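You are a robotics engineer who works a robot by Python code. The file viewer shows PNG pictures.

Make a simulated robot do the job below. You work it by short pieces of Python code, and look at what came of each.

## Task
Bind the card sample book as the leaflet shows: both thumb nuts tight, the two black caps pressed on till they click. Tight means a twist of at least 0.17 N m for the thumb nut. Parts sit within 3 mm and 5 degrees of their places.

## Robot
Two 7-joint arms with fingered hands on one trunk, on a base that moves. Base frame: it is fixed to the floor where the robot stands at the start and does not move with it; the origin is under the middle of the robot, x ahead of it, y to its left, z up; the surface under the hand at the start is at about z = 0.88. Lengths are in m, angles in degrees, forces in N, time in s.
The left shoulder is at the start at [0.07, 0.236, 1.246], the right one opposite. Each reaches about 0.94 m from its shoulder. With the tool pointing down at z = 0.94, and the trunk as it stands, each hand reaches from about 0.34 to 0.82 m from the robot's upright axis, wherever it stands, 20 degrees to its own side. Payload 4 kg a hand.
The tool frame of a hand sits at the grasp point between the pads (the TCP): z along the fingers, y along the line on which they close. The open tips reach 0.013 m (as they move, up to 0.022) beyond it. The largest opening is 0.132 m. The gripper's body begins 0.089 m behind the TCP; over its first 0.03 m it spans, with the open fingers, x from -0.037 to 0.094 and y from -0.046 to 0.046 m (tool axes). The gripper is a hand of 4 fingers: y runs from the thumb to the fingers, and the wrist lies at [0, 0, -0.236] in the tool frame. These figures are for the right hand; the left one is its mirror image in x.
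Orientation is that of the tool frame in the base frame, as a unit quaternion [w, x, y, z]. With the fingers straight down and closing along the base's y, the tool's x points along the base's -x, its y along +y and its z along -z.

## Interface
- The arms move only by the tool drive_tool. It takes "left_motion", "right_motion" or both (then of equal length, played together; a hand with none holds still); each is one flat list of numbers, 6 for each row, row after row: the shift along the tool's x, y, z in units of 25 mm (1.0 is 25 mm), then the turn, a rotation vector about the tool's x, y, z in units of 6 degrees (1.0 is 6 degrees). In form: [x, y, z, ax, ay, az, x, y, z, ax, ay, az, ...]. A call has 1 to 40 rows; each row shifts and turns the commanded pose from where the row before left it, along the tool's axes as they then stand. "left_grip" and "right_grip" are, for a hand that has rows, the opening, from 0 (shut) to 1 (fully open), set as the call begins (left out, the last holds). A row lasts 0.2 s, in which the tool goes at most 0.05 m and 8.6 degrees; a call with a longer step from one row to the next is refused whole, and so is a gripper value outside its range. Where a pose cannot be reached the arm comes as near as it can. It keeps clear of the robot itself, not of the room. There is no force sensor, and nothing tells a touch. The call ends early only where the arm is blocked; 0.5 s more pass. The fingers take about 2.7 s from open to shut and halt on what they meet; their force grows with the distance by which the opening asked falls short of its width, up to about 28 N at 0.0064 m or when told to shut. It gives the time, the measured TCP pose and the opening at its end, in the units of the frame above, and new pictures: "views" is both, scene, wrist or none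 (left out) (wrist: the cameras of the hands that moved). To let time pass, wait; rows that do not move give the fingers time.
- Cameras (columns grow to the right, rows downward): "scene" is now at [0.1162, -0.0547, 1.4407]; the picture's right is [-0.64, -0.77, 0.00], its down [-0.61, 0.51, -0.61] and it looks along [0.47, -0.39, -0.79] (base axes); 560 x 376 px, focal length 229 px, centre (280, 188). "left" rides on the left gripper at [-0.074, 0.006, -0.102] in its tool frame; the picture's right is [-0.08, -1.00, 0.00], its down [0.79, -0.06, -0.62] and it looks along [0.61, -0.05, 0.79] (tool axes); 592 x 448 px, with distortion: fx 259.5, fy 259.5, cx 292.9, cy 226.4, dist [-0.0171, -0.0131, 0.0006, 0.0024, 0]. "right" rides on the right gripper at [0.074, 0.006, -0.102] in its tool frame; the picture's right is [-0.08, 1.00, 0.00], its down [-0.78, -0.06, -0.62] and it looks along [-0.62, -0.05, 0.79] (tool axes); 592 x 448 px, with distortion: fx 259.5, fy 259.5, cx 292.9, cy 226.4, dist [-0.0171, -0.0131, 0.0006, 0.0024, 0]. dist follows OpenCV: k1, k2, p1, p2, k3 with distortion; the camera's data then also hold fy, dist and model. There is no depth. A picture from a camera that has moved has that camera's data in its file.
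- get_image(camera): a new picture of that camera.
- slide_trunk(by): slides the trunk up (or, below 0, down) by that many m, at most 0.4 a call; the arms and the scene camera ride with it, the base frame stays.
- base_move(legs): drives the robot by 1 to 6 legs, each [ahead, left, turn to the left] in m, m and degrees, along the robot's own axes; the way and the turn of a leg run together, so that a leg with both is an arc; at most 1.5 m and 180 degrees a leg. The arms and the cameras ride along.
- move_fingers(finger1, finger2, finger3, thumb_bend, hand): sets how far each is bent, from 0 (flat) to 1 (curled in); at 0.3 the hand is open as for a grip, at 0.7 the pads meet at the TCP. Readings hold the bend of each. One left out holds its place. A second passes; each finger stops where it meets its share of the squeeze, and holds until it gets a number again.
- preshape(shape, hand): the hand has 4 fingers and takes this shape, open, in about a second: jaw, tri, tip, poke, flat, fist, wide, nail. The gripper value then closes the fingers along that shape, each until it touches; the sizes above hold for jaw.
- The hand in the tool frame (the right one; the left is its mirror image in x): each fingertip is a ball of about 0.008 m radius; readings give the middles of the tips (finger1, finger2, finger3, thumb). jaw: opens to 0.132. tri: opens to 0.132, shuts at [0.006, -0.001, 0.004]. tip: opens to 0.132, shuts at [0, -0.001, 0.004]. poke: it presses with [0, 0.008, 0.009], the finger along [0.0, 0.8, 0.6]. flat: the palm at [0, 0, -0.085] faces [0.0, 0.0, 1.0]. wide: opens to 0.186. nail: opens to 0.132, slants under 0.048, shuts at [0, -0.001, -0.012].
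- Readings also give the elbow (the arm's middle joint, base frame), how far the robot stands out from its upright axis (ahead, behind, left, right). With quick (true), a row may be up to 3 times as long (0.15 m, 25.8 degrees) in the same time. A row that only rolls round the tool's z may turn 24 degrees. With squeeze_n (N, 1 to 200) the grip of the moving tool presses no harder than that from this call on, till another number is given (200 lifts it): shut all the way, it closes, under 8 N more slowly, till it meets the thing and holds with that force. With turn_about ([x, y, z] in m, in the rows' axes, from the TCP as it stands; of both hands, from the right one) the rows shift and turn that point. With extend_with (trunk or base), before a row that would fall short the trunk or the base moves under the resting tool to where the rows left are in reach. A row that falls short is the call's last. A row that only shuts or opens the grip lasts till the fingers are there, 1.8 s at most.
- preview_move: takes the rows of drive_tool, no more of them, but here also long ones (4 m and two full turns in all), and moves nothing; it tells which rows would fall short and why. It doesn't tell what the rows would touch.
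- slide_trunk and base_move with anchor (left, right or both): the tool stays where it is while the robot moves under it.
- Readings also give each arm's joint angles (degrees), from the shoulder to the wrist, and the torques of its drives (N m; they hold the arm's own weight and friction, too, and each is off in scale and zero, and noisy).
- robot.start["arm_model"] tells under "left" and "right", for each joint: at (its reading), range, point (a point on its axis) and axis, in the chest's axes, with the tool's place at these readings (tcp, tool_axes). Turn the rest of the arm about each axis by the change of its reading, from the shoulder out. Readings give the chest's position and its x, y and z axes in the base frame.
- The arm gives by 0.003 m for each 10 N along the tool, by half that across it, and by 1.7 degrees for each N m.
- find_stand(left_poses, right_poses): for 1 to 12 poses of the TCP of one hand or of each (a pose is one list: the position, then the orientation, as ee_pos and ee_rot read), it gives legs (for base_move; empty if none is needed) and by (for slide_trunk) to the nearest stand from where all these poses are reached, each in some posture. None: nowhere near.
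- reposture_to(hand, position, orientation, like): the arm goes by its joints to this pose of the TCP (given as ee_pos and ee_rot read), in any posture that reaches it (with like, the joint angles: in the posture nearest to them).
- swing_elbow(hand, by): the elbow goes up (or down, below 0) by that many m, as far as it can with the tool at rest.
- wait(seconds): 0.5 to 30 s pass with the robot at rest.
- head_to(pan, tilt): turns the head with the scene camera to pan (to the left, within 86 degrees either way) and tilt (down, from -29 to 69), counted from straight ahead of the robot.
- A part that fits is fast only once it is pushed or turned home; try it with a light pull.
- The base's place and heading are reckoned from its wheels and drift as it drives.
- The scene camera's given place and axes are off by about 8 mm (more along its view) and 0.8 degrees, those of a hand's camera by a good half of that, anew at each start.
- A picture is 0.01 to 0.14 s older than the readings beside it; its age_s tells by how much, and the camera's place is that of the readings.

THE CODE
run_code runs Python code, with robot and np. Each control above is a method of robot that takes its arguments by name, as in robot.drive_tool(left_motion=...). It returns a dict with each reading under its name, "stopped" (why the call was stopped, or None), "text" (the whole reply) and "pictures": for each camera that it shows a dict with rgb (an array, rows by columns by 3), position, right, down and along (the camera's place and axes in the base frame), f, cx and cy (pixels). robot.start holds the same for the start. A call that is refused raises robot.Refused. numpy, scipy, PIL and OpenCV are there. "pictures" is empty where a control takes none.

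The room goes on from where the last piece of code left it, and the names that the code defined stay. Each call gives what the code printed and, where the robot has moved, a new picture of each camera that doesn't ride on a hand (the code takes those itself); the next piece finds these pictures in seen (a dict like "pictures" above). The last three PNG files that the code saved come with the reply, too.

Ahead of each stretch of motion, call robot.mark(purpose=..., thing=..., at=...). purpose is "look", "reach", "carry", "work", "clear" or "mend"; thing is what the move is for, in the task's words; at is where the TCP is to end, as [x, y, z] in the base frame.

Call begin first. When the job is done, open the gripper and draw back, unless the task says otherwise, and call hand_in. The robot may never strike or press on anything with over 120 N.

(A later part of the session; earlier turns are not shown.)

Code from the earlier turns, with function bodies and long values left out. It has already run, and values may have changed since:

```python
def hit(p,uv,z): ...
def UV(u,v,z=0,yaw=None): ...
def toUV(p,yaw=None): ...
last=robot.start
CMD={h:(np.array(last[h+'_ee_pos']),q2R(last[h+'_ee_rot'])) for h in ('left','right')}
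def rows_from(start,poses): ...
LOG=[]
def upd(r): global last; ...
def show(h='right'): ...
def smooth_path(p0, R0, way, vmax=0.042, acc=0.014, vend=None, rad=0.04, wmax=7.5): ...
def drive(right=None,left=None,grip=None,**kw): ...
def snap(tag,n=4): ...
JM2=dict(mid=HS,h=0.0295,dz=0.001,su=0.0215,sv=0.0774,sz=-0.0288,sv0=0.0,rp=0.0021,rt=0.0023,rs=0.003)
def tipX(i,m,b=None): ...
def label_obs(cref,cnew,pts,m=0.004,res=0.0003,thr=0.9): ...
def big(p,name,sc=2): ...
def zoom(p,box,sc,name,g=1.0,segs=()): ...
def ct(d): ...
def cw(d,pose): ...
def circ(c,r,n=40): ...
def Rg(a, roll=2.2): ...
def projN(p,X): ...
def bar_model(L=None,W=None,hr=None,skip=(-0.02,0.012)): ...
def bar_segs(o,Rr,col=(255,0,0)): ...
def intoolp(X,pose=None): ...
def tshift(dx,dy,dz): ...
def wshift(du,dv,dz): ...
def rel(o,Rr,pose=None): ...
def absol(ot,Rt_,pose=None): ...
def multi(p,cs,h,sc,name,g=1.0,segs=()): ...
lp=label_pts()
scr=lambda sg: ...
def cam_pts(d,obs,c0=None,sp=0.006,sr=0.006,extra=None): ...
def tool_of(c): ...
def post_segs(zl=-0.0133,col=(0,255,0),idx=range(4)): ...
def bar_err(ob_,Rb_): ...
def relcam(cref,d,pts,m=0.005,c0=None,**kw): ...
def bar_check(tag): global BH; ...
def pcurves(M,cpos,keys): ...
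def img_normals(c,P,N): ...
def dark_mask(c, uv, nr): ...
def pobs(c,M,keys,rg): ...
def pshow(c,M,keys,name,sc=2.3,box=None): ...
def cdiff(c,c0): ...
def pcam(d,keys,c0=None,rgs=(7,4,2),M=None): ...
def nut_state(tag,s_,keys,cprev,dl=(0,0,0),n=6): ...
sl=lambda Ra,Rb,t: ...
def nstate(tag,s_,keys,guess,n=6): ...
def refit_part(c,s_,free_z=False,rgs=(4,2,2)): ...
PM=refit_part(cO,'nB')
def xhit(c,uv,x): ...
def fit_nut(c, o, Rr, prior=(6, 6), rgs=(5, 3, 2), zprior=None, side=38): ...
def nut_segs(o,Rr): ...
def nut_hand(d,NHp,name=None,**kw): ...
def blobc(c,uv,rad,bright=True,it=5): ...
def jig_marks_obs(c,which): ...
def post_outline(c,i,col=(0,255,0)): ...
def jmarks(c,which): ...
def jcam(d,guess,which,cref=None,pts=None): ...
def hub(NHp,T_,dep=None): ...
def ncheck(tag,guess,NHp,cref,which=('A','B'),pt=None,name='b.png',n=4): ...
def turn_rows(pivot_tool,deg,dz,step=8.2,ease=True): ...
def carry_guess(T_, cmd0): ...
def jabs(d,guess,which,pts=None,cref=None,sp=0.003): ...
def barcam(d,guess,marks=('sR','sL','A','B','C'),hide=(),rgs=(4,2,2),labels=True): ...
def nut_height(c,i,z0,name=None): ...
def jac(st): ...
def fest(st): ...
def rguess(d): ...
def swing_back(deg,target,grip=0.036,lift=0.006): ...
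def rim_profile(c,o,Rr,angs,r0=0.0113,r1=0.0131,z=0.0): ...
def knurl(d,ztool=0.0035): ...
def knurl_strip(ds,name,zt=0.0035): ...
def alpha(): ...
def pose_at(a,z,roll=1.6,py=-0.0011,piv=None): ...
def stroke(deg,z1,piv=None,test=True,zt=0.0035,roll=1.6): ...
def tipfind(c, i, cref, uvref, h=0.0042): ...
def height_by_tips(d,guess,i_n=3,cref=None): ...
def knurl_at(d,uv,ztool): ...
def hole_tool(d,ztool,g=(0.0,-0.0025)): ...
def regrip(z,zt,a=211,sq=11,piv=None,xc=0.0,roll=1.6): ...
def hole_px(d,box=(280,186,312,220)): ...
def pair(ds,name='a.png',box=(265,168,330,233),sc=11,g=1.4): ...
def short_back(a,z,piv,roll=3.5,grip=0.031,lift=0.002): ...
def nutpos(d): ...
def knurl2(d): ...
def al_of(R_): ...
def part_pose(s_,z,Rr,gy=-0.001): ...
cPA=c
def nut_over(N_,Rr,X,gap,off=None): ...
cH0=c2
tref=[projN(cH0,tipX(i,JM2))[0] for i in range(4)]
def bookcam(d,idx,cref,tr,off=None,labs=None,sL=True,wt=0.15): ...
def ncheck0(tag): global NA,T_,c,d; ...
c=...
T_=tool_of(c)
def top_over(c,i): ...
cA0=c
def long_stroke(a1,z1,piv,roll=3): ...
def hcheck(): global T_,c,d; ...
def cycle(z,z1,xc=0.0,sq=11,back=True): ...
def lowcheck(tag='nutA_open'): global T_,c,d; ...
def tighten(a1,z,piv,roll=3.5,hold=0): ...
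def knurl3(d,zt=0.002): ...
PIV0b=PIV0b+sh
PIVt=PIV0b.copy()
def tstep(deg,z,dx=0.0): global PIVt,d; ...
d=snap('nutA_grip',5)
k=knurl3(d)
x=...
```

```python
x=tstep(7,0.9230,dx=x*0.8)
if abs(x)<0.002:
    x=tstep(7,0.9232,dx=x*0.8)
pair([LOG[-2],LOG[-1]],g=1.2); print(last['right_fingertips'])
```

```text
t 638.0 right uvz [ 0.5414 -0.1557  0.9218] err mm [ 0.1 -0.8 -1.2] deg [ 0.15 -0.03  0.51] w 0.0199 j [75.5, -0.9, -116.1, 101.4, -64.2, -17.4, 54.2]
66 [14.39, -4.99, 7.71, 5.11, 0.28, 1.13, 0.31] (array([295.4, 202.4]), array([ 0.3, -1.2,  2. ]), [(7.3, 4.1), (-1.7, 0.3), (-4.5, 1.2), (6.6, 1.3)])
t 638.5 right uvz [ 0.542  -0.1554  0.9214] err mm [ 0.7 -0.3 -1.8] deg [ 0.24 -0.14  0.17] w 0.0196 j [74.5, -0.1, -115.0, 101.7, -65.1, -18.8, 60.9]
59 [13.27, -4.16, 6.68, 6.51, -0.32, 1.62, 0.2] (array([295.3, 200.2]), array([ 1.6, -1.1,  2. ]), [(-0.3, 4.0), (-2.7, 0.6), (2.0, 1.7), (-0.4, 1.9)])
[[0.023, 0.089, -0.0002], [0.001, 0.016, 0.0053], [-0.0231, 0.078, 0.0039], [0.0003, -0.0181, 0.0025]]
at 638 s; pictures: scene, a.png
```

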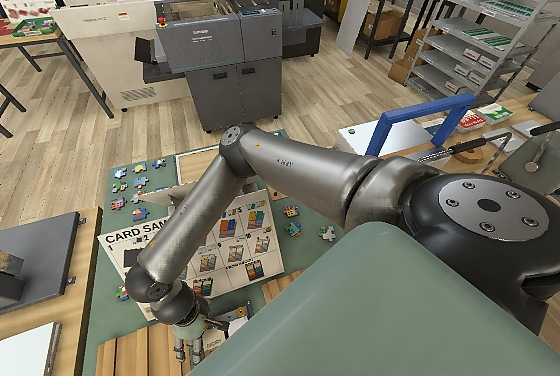

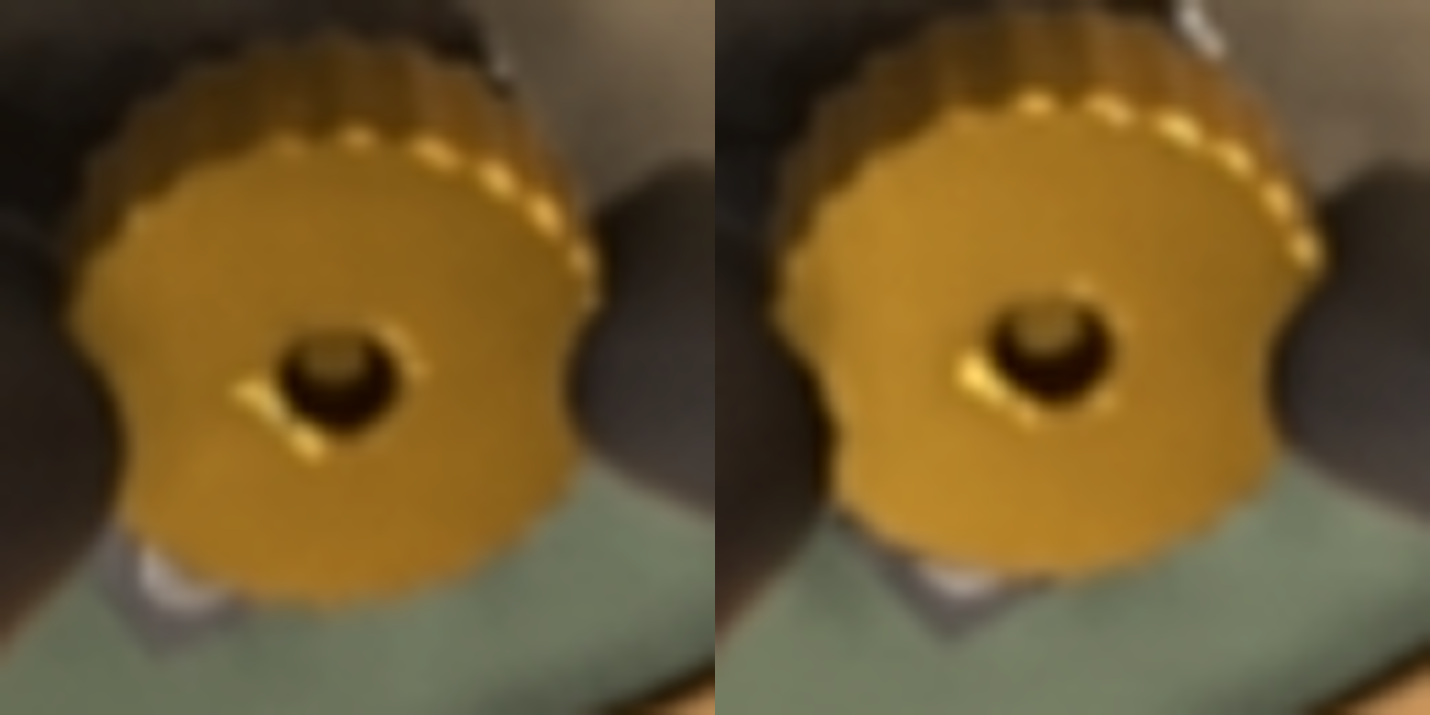

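```python
PIV3c=UV(0.5418,-0.2582,0)
p0,Rc=CMD['right']; tg=pose_at(114,0.9295,roll=3.5,piv=PIV3c)
robot.mark(purpose='reach',thing='thumb nut',at=[float(x_) for x_ in pose_at(114,0.923,roll=3.5,piv=PIV3c)[0]])
ps=[(p0,Rc),(p0+[0,0,0.001],Rc)]+smooth_path(p0+[0,0,0.001],Rc,[(p0+UV(0,-0.002,0.016),Rg(68,3.5)),(tg[0]+UV(0,0.004,0.010),Rg(110,3.5)),tg],rad=0.02,vmax=0.028,acc=0.006,vend=0.004)
t=robot.preview_move(right_motion=rows_from(CMD['right'],ps))['text']; print(len(ps)); assert 'every row' in t
drive(ps,None,0.033/0.132); show()
def check3(tag='nut_open'):
    global d,c,T_
    d=snap(tag,5); g=(np.array(last['right_ee_pos'])+UV(0.0035,-0.002,-0.0005),CMD['right'][1]); c0=cw(d,g); c=c0
    for it in range(3):
        ob=[(X,uv,1/0.4) for k,X,uv in label_obs(cA0,c,lp,m=0.003,thr=0.85)]
        for i in (1,2):
            uv,sc=tipfind(c,i,cH0,tref[i])
            if sc>0.7: ob.append((tipX(i,JM2),uv,1/0.5))
        c,x,rs=cam_pts(d,ob,c0=c0,sp=0.002,sr=0.005)
    T_=tool_of(c); zt=T_[0][2]-0.9211; uv=hole_px(d); t=hit(ct(d),uv,zt)
    print(len(ob),np.abs(rs).max().round(2),'model-read',(toUV(T_[0]-np.array(last['right_ee_pos']))*1000).round(1),'TCP model z %.4f'%T_[0][2],'nut in tool',(t*1000).round(1),uv.round(1)); return t
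t=check3(); big(d['p'],'a.png',2)
```

```text
14
t 642.4 right uvz [ 0.5399 -0.2602  0.9288] err mm [-1.1 -1.7 -0.7] deg [-0.23  0.1   0.43] w 0.0331 j [81.9, 7.2, -126.1, 117.4, -58.9, -20.1, 11.6]
21 2.39 model-read [ 3.3 -2.8 -1. ] TCP model z 0.9278 nut in tool [-2.2 -2.4  6.7] [293.4 201.7]
at 642 s; pictures: scene, a.png
```

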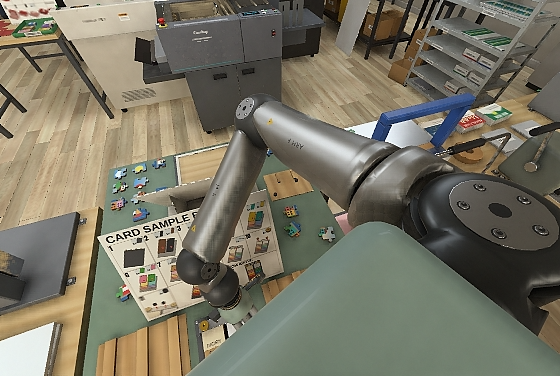

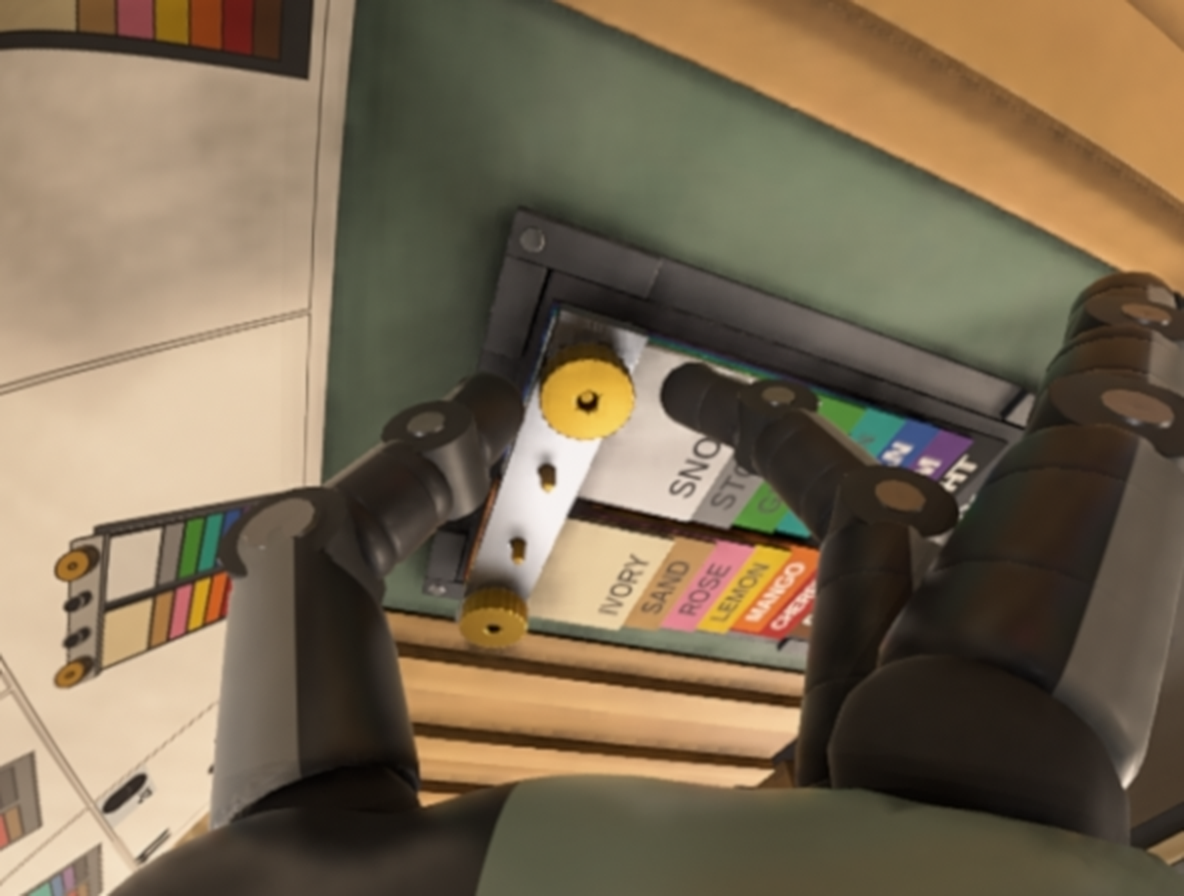

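```python
Rc=CMD['right'][1]; sh=Rc.apply([-0.0017,-0.0013,0]); sh[2]=0; PIVt=PIV3c+sh
p0=CMD['right'][0]; tg=pose_at(114,0.9240,roll=3.5,piv=PIVt)
drive([(p0+(tg[0]-p0)*b,tg[1]) for b in (0.55,1)]); show(); t=check3()
```

```text
t 643.4 right uvz [ 0.5401 -0.2583  0.9233] err mm [-1.4 -1.8 -0.7] deg [-0.23  0.1   0.43] w 0.0331 j [81.3, 6.9, -126.3, 116.4, -58.6, -20.2, 11.1]
20 2.48 model-read [ 3.2 -2.6 -0.6] TCP model z 0.9227 nut in tool [-0.1 -0.9  1.6] [296.  203.4]
at 643 s; pictures: scene
```

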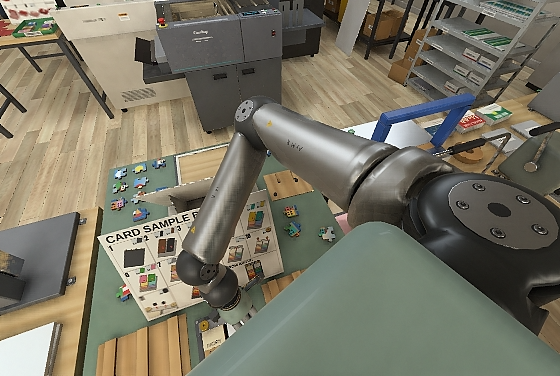

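```python
robot.mark(purpose='work',thing='thumb nut',at=[float(x_) for x_ in pose_at(72,0.924,roll=3.5,piv=PIVt)[0]])
drive([CMD['right']],None,0.0,squeeze_n=28); show(); d=snap('nut_grip',5); k=knurl3(d); print(k,last['right_joint torques']); x=k[1][0]/1000
for i_ in range(4):
    if abs(x)>0.0022: break
    x=tstep(7,0.9238,dx=x*0.8+(0.0004 if i_==0 else 0))
pair([LOG[-2],LOG[-1]],g=1.2)
```

```text
t 644.5 right uvz [ 0.5404 -0.2581  0.9229] err mm [-1.1 -1.6 -1.1] deg [-0.19 -0.06  0.19] w 0.02 j [81.2, 6.8, -126.3, 116.3, -58.5, -20.3, 11.1]
(array([296.9, 203.3]), array([-0.3, -0.5,  2. ]), [(3.0, 2.0), (6.9, 4.7), (5.7, 0.6), (-0.8, 0.4)]) [16.29, -2.77, 6.96, 4.72, 0.06, 0.32, 0.08]
t 645.2 right uvz [ 0.5398 -0.2581  0.9232] err mm [-1.8 -1.6 -0.6] deg [-0.11  0.13  0.68] w 0.0202 j [80.4, 8.0, -125.5, 116.6, -58.9, -21.2, 16.8]
107 [15.6, -1.45, 6.37, 5.56, -0.18, 0.68, 0.38] (array([298. , 204.3]), array([-0.9,  0. ,  2. ]), [(-6.5, 0.4), (-1.4, 4.9), (-5.0, 0.4), (6.2, 0.6)])
t 645.9 right uvz [ 0.5412 -0.2558  0.9225] err mm [-0.1 -0.  -1.3] deg [0.1  0.08 0.38] w 0.0201 j [79.5, 8.9, -124.4, 116.3, -59.4, -21.6, 23.1]
100 [16.49, -0.32, 5.4, 5.2, -1.24, 0.72, 0.22] (array([297.7, 199.1]), array([2.1, 0.1, 2. ]), [(-0.2, 0.6), (5.7, 3.6), (1.6, 0.5), (-2.6, 0.6)])
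t 646.5 right uvz [ 0.5414 -0.2559  0.9228] err mm [-0.1  1.4 -1. ] deg [0.29 0.19 0.55] w 0.02 j [78.8, 10.2, -123.6, 116.8, -59.7, -22.5, 28.9]
93 [14.8, -0.29, 3.83, 6.49, -1.85, 1.35, 0.29] (array([297.4, 197.1]), array([3.2, 0. , 2. ]), [(5.5, 0.8), (-2.6, 3.3), (-5.9, 0.7), (5.0, 0.9)])
at 647 s; pictures: scene, a.png
```

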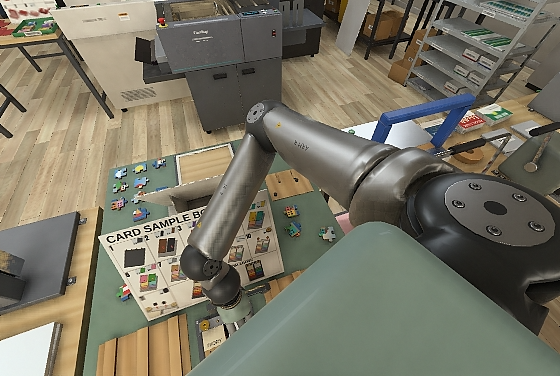

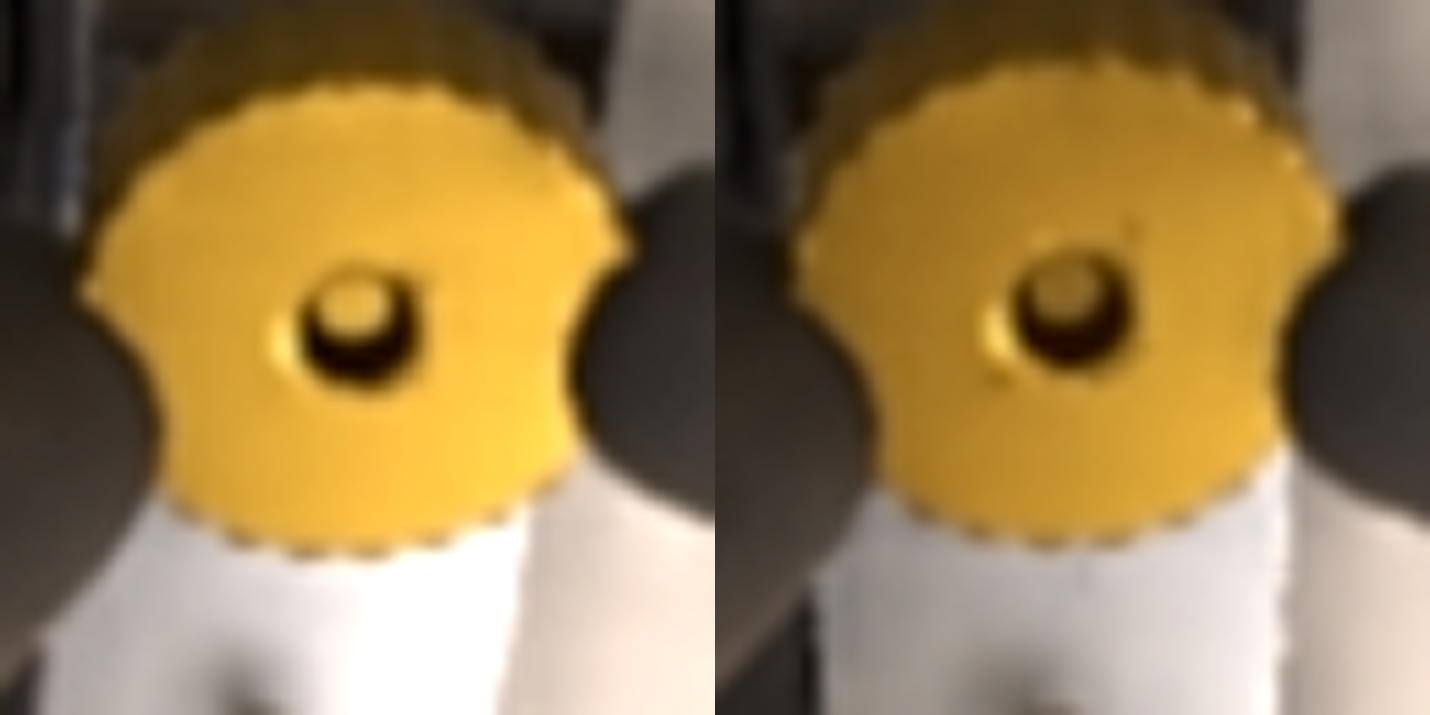

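```python
p0,Rc=CMD['right']; tgt=UV(0.530,-0.295,0.952)
robot.mark(purpose='clear',thing='thumb nut',at=[float(x_) for x_ in tgt])
pa_=p0+Rc.apply([-0.0012,0,0])
ps=[(pa_,Rc),(pa_+[0,0,0.001],Rc)]+smooth_path(pa_+[0,0,0.001],Rc,[(pa_+[0,0,0.026],Rg(97,2)),(tgt,Rg(106,0))],rad=0.015,vmax=0.03,acc=0.006)
t=robot.preview_move(right_motion=rows_from(CMD['right'],ps))['text']; print(len(ps)); assert 'every row' in t
drive(ps,None,0.044/0.132,squeeze_n=4); show()
d=snap('nuts_done',6); big(d['p'],'a.png',2); dND=d
```

```text
8
t 648.7 right uvz [ 0.5286 -0.2956  0.9512] err mm [-1.4 -0.6 -0.8] deg [-0.12 -0.2   0.05] w 0.0439 j [82.7, 9.8, -126.2, 127.8, -63.2, -28.2, 27.5]
at 649 s; pictures: scene, a.png
```

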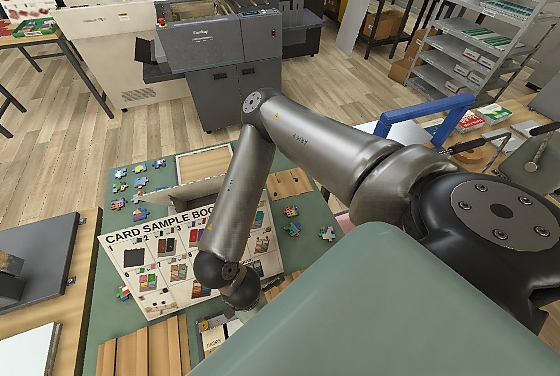

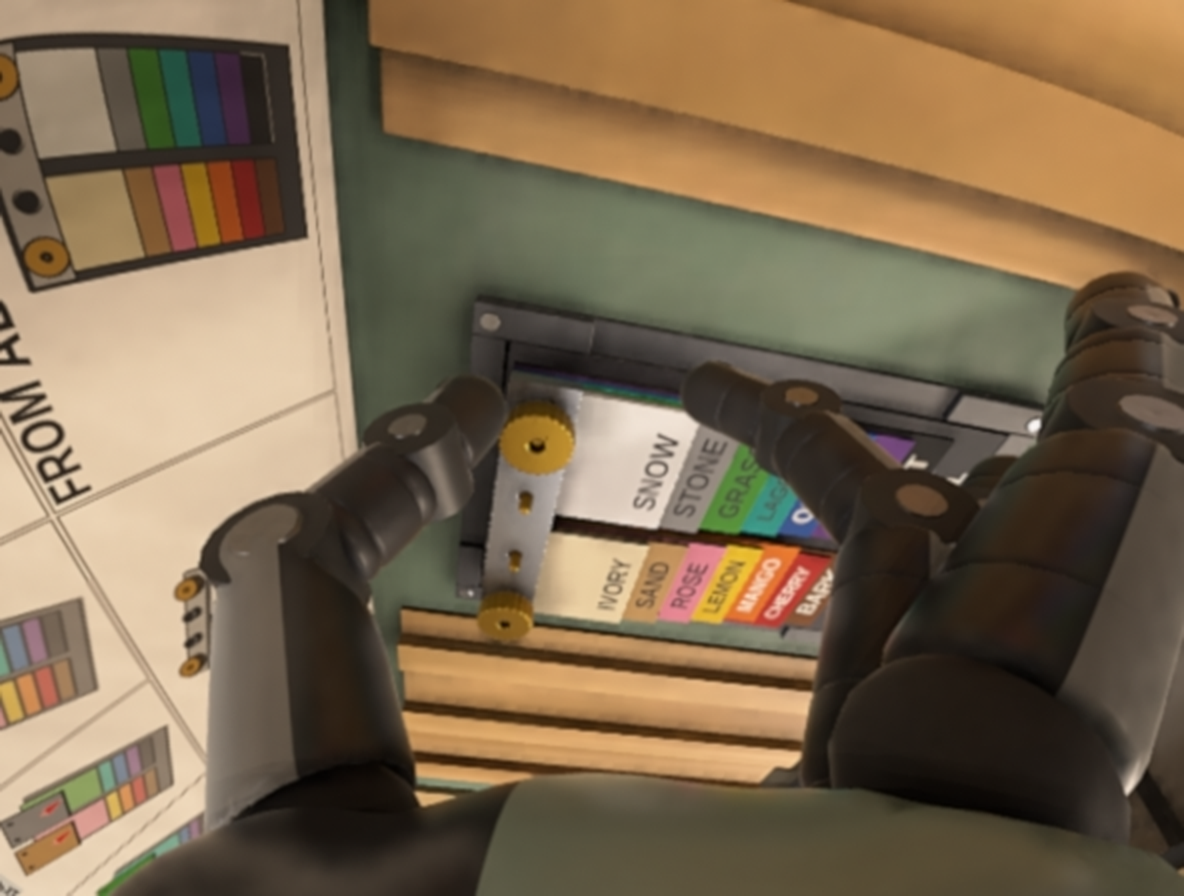

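```python
c=cPA
def H(c,uv,z): return toUV(hit(c,np.array(uv,float)/2,z)).round(4)
print('block B end',H(c,(752,133),0.8946),H(c,(798,102),0.8946))
print('block A',H(c,(492,325),0.8946),H(c,(518,305),0.8946),H(c,(320,132),0.8946))
zoom(c,(335,258,435,372),10,'a.png',1.2)
zoom(c,(0,190,380,400),3.3,'b.png',1.3)
s=robot.get_image(camera='scene')['pictures']['scene']; zoom(s,(200,140,330,260),9,'c.png',1.1); sc0=s
```

```text
block B end [ 0.9684 -0.589   0.8946] [ 0.9677 -0.5983  0.8946]
block A [ 0.9708 -0.5229  0.8946] [ 0.9706 -0.5309  0.8946] [ 1.0195 -0.5247  0.8946]
at 649 s; pictures: a.png, b.png, c.png
```

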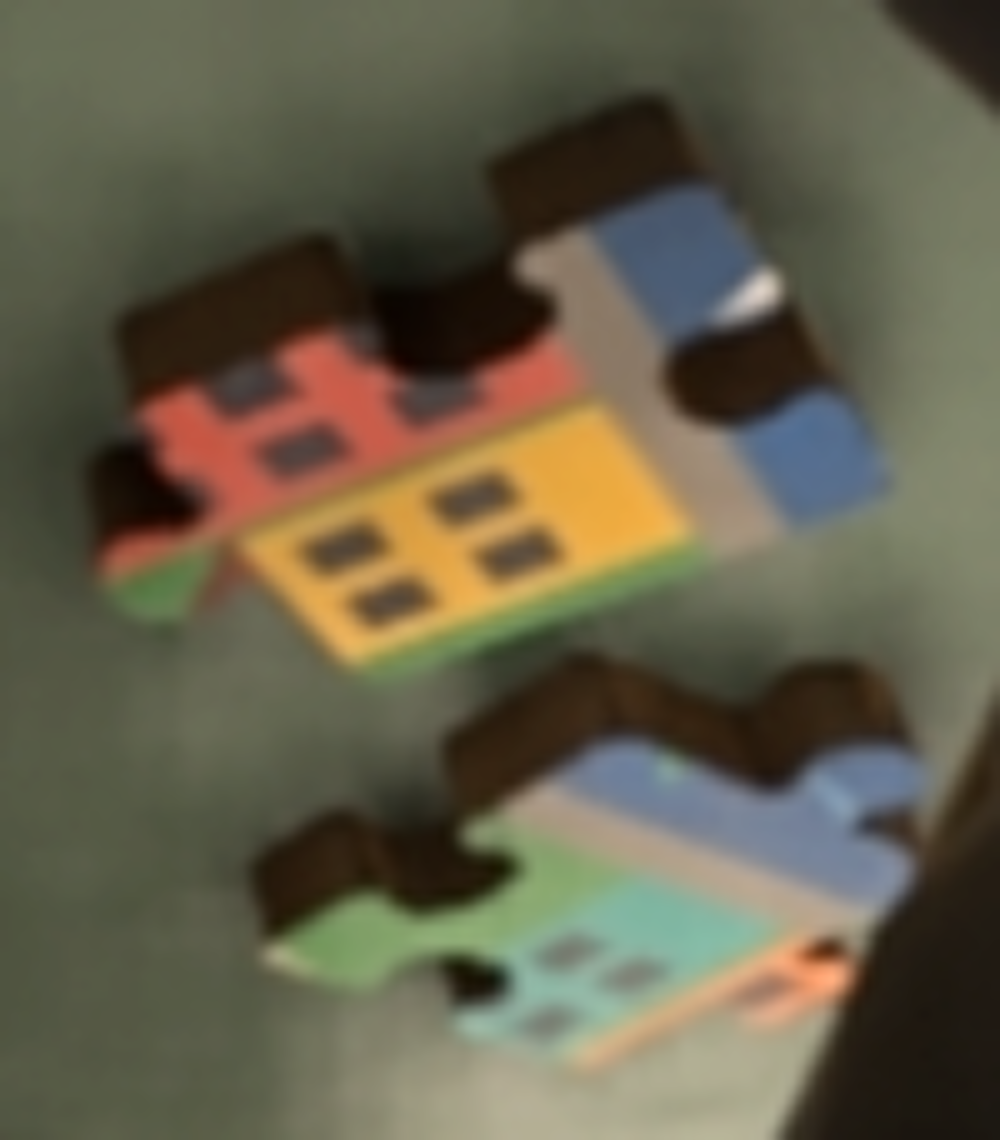

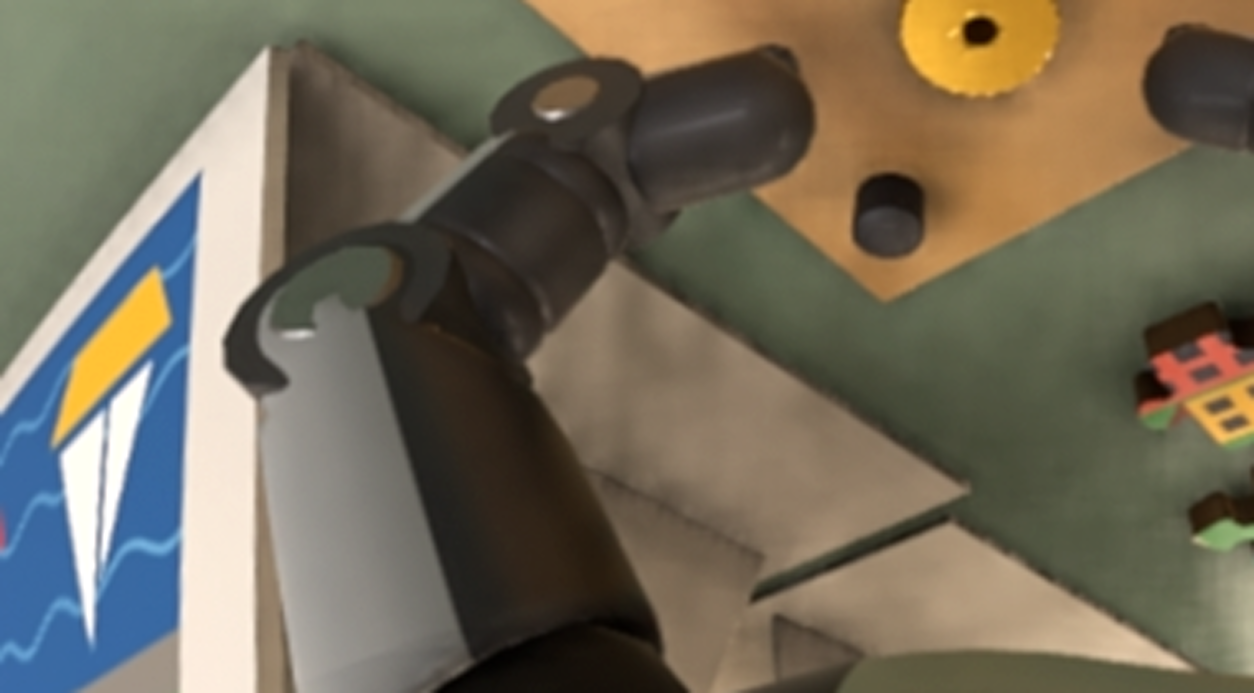

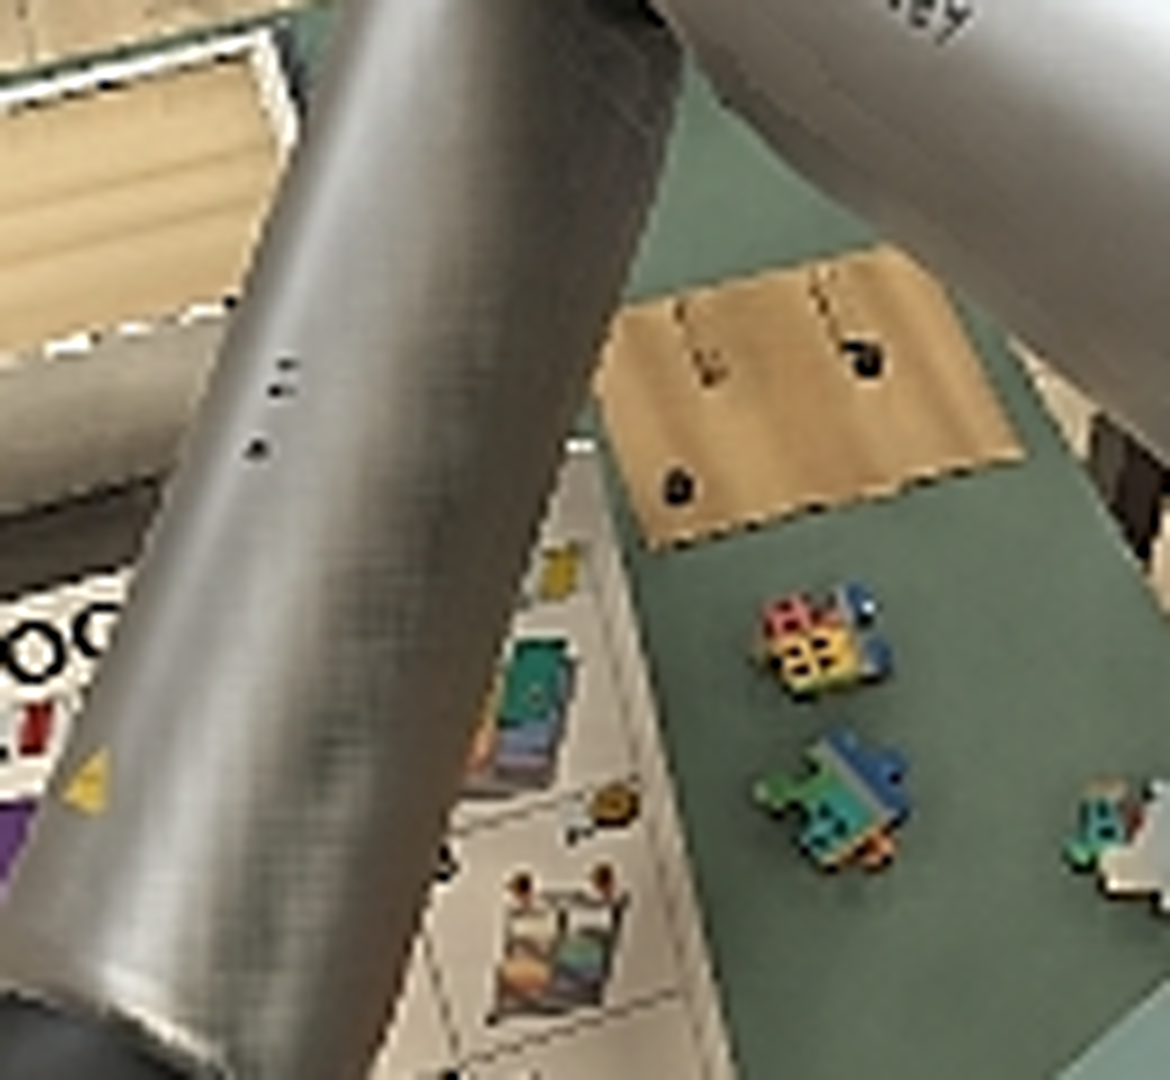

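```python
def ray(c,uv):
    X=hit(c,np.array(uv,float),0.5); o=np.array(c['position']); return toUV(o),toUV(X-o)/np.linalg.norm(X-o)
def onv(c,uv,v):
    o,r=ray(c,uv); return (o+r*(v-o[1])/r[1]).round(4)
zt_=0.8796
B=lambda x,y:(x/3.3,190+y/3.3)
print('flap',[toUV(hit(c,np.array(B(*p)),zt_+0.001)).round(3) for p in [(270,48),(305,42),(968,490),(948,520),(1190,668)]])
for p in [(270,48),(262,400),(256,690)]: print([onv(c,B(*p),v) for v in (-0.437,-0.442)])
A=lambda x,y:np.array((335+x/10,258+y/10))
bot=toUV(hit(c,A(655,95),zt_)); print('piece corner bottom',bot)
zs=np.linspace(0.88,0.9,41); e=[np.linalg.norm(projN(c,UV(bot[0],bot[1],z))[0]-A(705,185)) for z in zs]; zp_=zs[np.argmin(e)]; print('piece top',zp_,min(e))
P1=[toUV(hit(c,A(*p),zp_))[:2].round(3) for p in [(135,400),(345,325),(520,245),(705,185),(890,490),(360,685),(240,545),(100,570),(170,620)]]; print(P1)
P2=[toUV(hit(c,A(*p),zp_))[:2].round(3) for p in [(265,960),(630,738),(920,770),(580,1070)]]; print(P2)
print([ (i,d_['tag']) for i,d_ in enumerate(LOG) if d_['tag'] in('post_base','bar_pre','bar_lift','nutB_pre')])
big(LOG[183]['p'],'a.png',2); big(LOG[173]['p'],'b.png',2)
```

```text
Traceback (most recent call last):
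  File "code331", line 2, in ray
    X=hit(c,np.array(uv,float),0.5); o=np.array(c['position']); return toUV(o),toUV(X-o)/np.linalg.norm(X-o)
  File "code2", line 19, in hit
    d=ray(p,uv); return p['position']+d*(z-p['position'][2])/d[2]
  File "code331", line 2, in ray
    X=hit(c,np.array(uv,float),0.5); o=np.array(c['position']); return toUV(o),toUV(X-o)/np.linalg.norm(X-o)
  File "code2", line 19, in hit
    d=ray(p,uv); return p['position']+d*(z-p['position'][2])/d[2]
RecursionError: maximum recursion depth exceeded
at 649 s; pictures: none, as the robot has not moved
```

```python
import linecache,re,ast
srcs={k:''.join(v[2]) for k,v in linecache.cache.items() if re.fullmatch(r'code\d+',k) and len(v)>2}
def defs_of(name):
    out=[]
    for k in sorted(srcs,key=lambda s:int(s[4:])):
        try: tr=ast.parse(srcs[k])
        except Exception: continue
        for n_ in tr.body:
            if isinstance(n_,ast.FunctionDef) and n_.name==name: out.append((k,ast.get_source_segment(srcs[k],n_)))
    return out
for nm in ('ray','H','A','B','pair','cycle','tighten','tstep','check3','lowcheck'):
    print(nm,[k for k,_ in defs_of(nm)])
dd=[x_ for x_ in defs_of('ray') if x_[0]!='code331']; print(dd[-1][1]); exec(dd[-1][1],globals())
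# names used as globals by my functions
import types
used=set()
for k,f in list(globals().items()):
    if isinstance(f,types.FunctionType) and f.__code__.co_filename.startswith('code') and int(f.__code__.co_filename[4:])<255:
        def walk(co):
            import dis
            s={i.argval for i in dis.get_instructions(co) if i.opname=='LOAD_GLOBAL'}
            for c_ in co.co_consts:
                if isinstance(c_,types.CodeType): s|=walk(c_)
            return s
        for nm in walk(f.__code__)&{'H','A','B','t','s','x','k','g','h','ms','uv','sl_','lo','ob','rs','hb','ax','sh','tg','up','tips','offs','ref','idle','ims','do','tests','r'}: print(k,'uses',nm)
```

```text
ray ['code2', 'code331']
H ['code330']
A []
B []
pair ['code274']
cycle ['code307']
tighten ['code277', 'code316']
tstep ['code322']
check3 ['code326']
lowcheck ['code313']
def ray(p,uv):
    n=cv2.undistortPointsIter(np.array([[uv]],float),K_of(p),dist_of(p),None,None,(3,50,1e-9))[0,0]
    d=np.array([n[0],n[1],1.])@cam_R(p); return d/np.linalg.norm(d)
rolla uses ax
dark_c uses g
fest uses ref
at 649 s; pictures: none, as the robot has not moved
```

```python
def onv(c,uv,v):
    o=toUV(np.array(c['position'])); r_=toUV(ray(c,np.array(uv,float))); return (o+r_*(v-o[1])/r_[1]).round(4)
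c=cPA; zt_=0.8796
B_=lambda x,y:(x/3.3,190+y/3.3)
print('flap',[toUV(hit(c,np.array(B_(*p)),zt_+0.001)).round(3) for p in [(270,48),(305,42),(968,490),(948,520),(1190,668)]])
for p in [(270,48),(262,400),(256,690)]: print([onv(c,B_(*p),v) for v in (-0.437,-0.442)])
A_=lambda x,y:np.array((335+x/10,258+y/10))
bot=toUV(hit(c,A_(655,95),zt_)); print('piece corner bottom',bot)
zs=np.linspace(0.88,0.9,41); e=[np.linalg.norm(projN(c,UV(bot[0],bot[1],z))[0]-A_(705,185)) for z in zs]; zp_=zs[np.argmin(e)]; print('piece top',zp_,min(e))
PZ1=[toUV(hit(c,A_(*p),zp_))[:2].round(3) for p in [(135,400),(345,325),(520,245),(705,185),(890,490),(360,685),(240,545),(100,570),(170,620)]]; print(PZ1)
PZ2=[toUV(hit(c,A_(*p),zp_))[:2].round(3) for p in [(265,960),(630,738),(920,770),(580,1070)]]; print(PZ2)
big(LOG[183]['p'],'a.png',2); big(LOG[173]['p'],'b.png',2)
```

```text
flap [array([ 1.009, -0.424,  0.881]), array([ 1.006, -0.43 ,  0.881]), array([ 0.812, -0.428,  0.881]), array([ 0.802, -0.413,  0.881]), array([ 0.648, -0.411,  0.881])]
[array([ 1.0082, -0.437 ,  0.892 ]), array([ 1.0078, -0.442 ,  0.8964])]
[array([ 0.9789, -0.437 ,  0.9421]), array([ 0.9797, -0.442 ,  0.9446])]
[array([ 0.9623, -0.437 ,  0.9725]), array([ 0.9637, -0.442 ,  0.9739])]
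piece corner bottom [ 0.8376 -0.5478  0.8796]
piece top 0.8885000000000001 0.6340429468171557
[array([ 0.842, -0.505]), array([ 0.84 , -0.521]), array([ 0.84 , -0.535]), array([ 0.838, -0.548]), array([ 0.793, -0.545]), array([ 0.795, -0.499]), array([ 0.82 , -0.501]), array([ 0.825, -0.491]), array([ 0.815, -0.492])]
[array([ 0.757, -0.469]), array([ 0.771, -0.514]), array([ 0.748, -0.532]), array([ 0.713, -0.483])]
at 649 s; pictures: a.png, b.png
```

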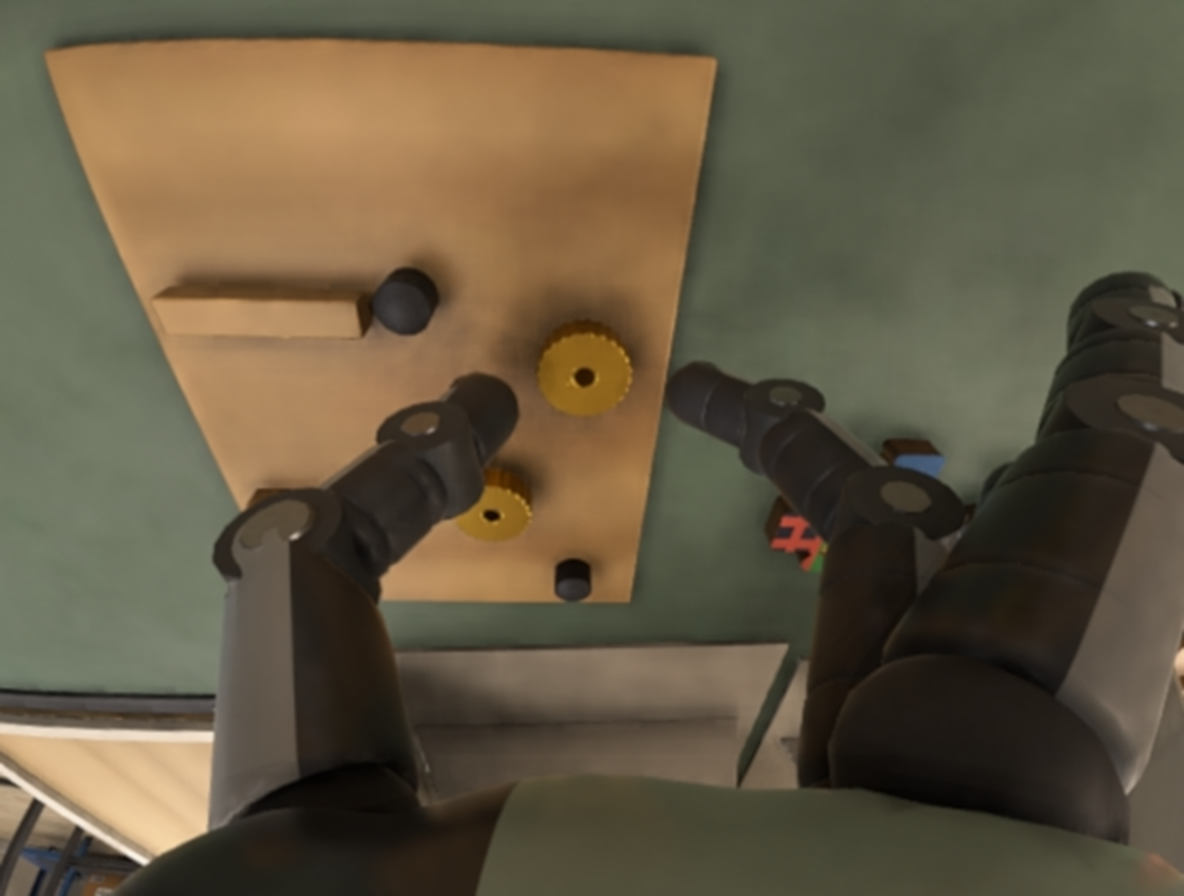

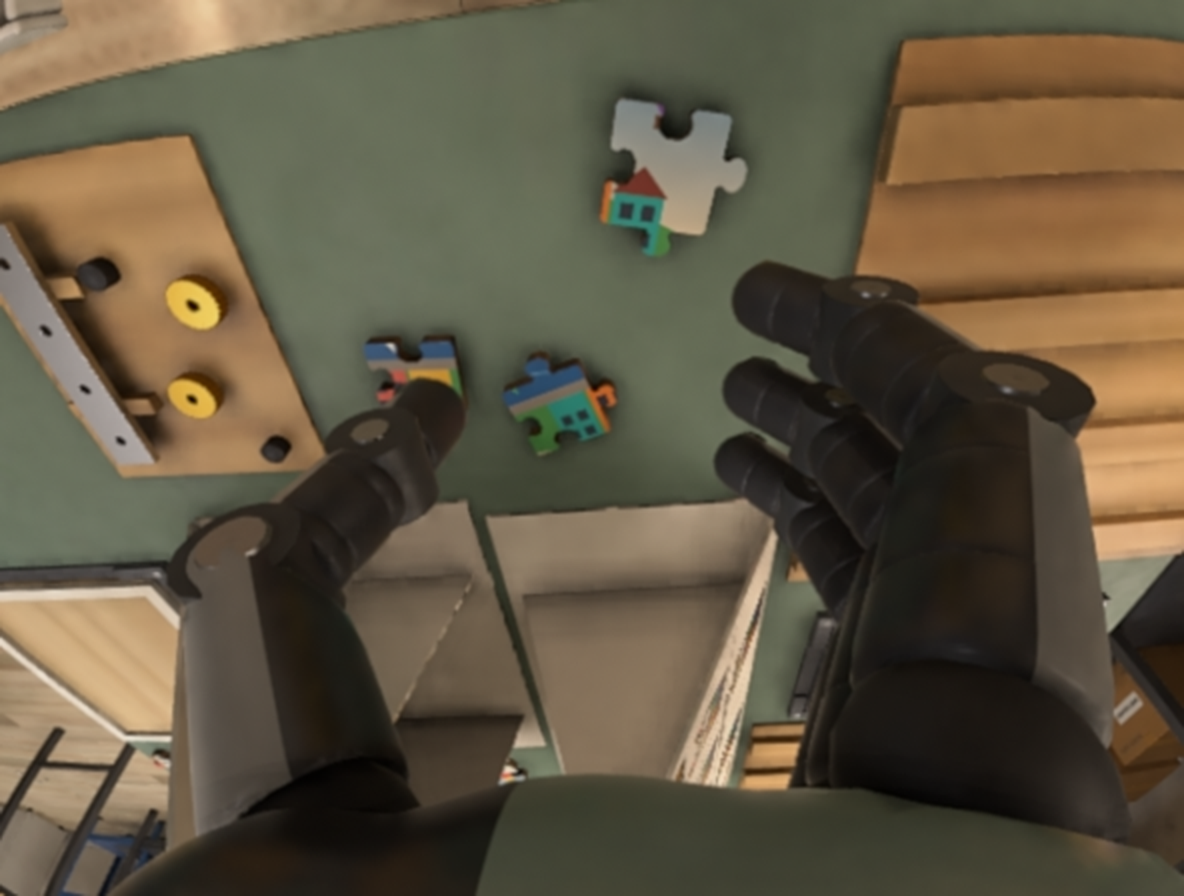

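```python
PM['cBu']-=0.00003; PM['cBv']-=0.00017; PM['cAu']-=0.00035; PM['cAv']-=0.00012
RB=Rg(20,-0.7); hov=part_pose('cB',0.899,RB)
robot.mark(purpose='reach',thing='black cap',at=[float(x_) for x_ in part_pose('cB',0.882,RB)[0]])
way=[(UV(0.555,-0.43,0.952),Rg(106,0)),(UV(0.65,-0.545,0.952),Rg(92,0)),(UV(0.82,-0.592,0.945),Rg(52,-0.5)),(hov[0]+UV(-0.008,0,0.022),Rg(22,-0.7)),hov]
ps=smooth_path(*CMD['right'],way,rad=0.05,vmax=0.042,acc=0.012,vend=0.005,wmax=8.2)
t=robot.preview_move(right_motion=rows_from(CMD['right'],ps))['text']; print(t,len(ps)); assert 'every row' in t
upd(robot.preshape(shape='nail',hand='right'))
drive(ps,None,0.033/0.132); show()
d=snap('capB_pre',6); big(d['p'],'a.png',2); print(last['right_fingertips'])
```

```text
every row is in reach
right fingertips at the last pose, as now bent (base frame): [[0.775, -0.685, 0.909], [0.808, -0.754, 0.892], [0.82, -0.68, 0.906], [0.816, -0.813, 0.894]] 20
t 654.1 right uvz [ 0.9569 -0.5975  0.8971] err mm [-0.  -0.6 -1.9] deg [-0.    0.05  0.26] w 0.0328 j [74.5, 48.5, -113.2, 56.3, -54.9, 8.9, 12.6]
[[0.0224, 0.1011, -0.011], [0.0001, 0.0238, -0.0115], [-0.0236, 0.1021, -0.0117], [0.0008, -0.0267, -0.0122]]
at 654 s; pictures: scene, a.png
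```

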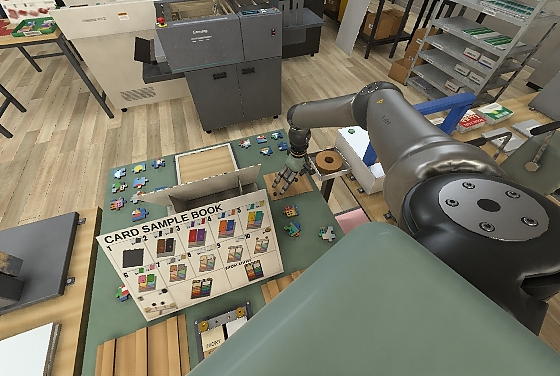

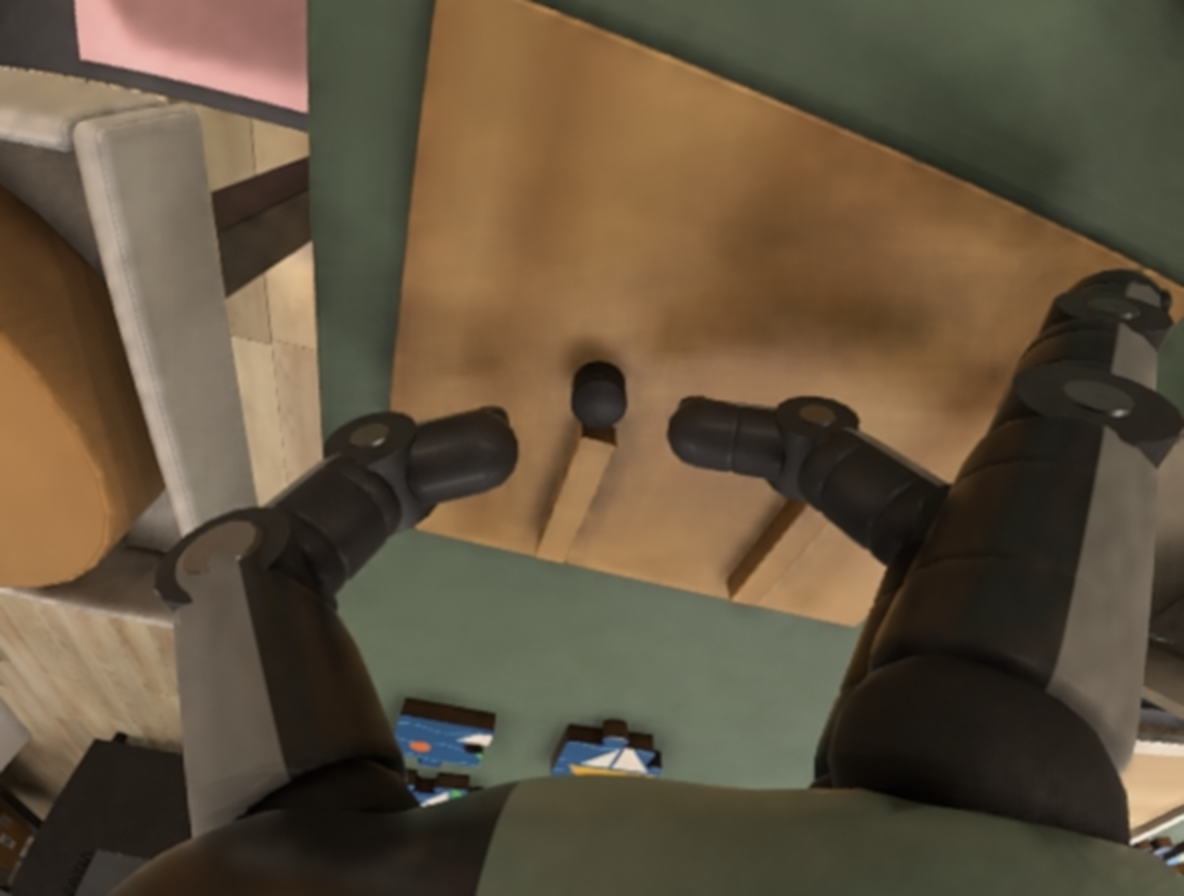

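```python
keysB=['e_near','e_far','e_right','cB','cbB']
g=(np.array(last['right_ee_pos'])+UV(-0.0007,-0.001,0.0003),RB); c=pcam(d,keysB,cw(d,g)); T_=tool_of(c)
print('tool model',toUV(T_[0]).round(4),'model-cmd',(toUV(T_[0]-CMD['right'][0])*1000).round(1),'model-read',(toUV(T_[0]-np.array(last['right_ee_pos']))*1000).round(1),np.degrees(toUV((T_[1]*RB.inv()).as_rotvec())).round(2))
M=refit_part(c,'cB')
print('cap top in tool',(intoolp(UV(M['cBu'],M['cBv'],M['cz']),T_)*1000).round(2))
pshow(c,M,keysB,'a.png',2.2,(150,0,592,330)); pshow(c,M,keysB,'b.png',12,(260,165,340,235)); cPB=c
```

```text
pcam [-0.0004  0.0003 -0.0014  0.0013 -0.0052 -0.0018] 0.07 50
tool model [ 0.9563 -0.5981  0.8964] model-cmd [-0.7 -1.2 -2.6] model-read [-0.7 -0.6 -0.7] [ 0.13 -0.27 -0.1 ]
cB shift [0. 0. 0.] 0.06 25
cap top in tool [0.37 0.61 1.97]
at 654 s; pictures: a.png, b.png
```

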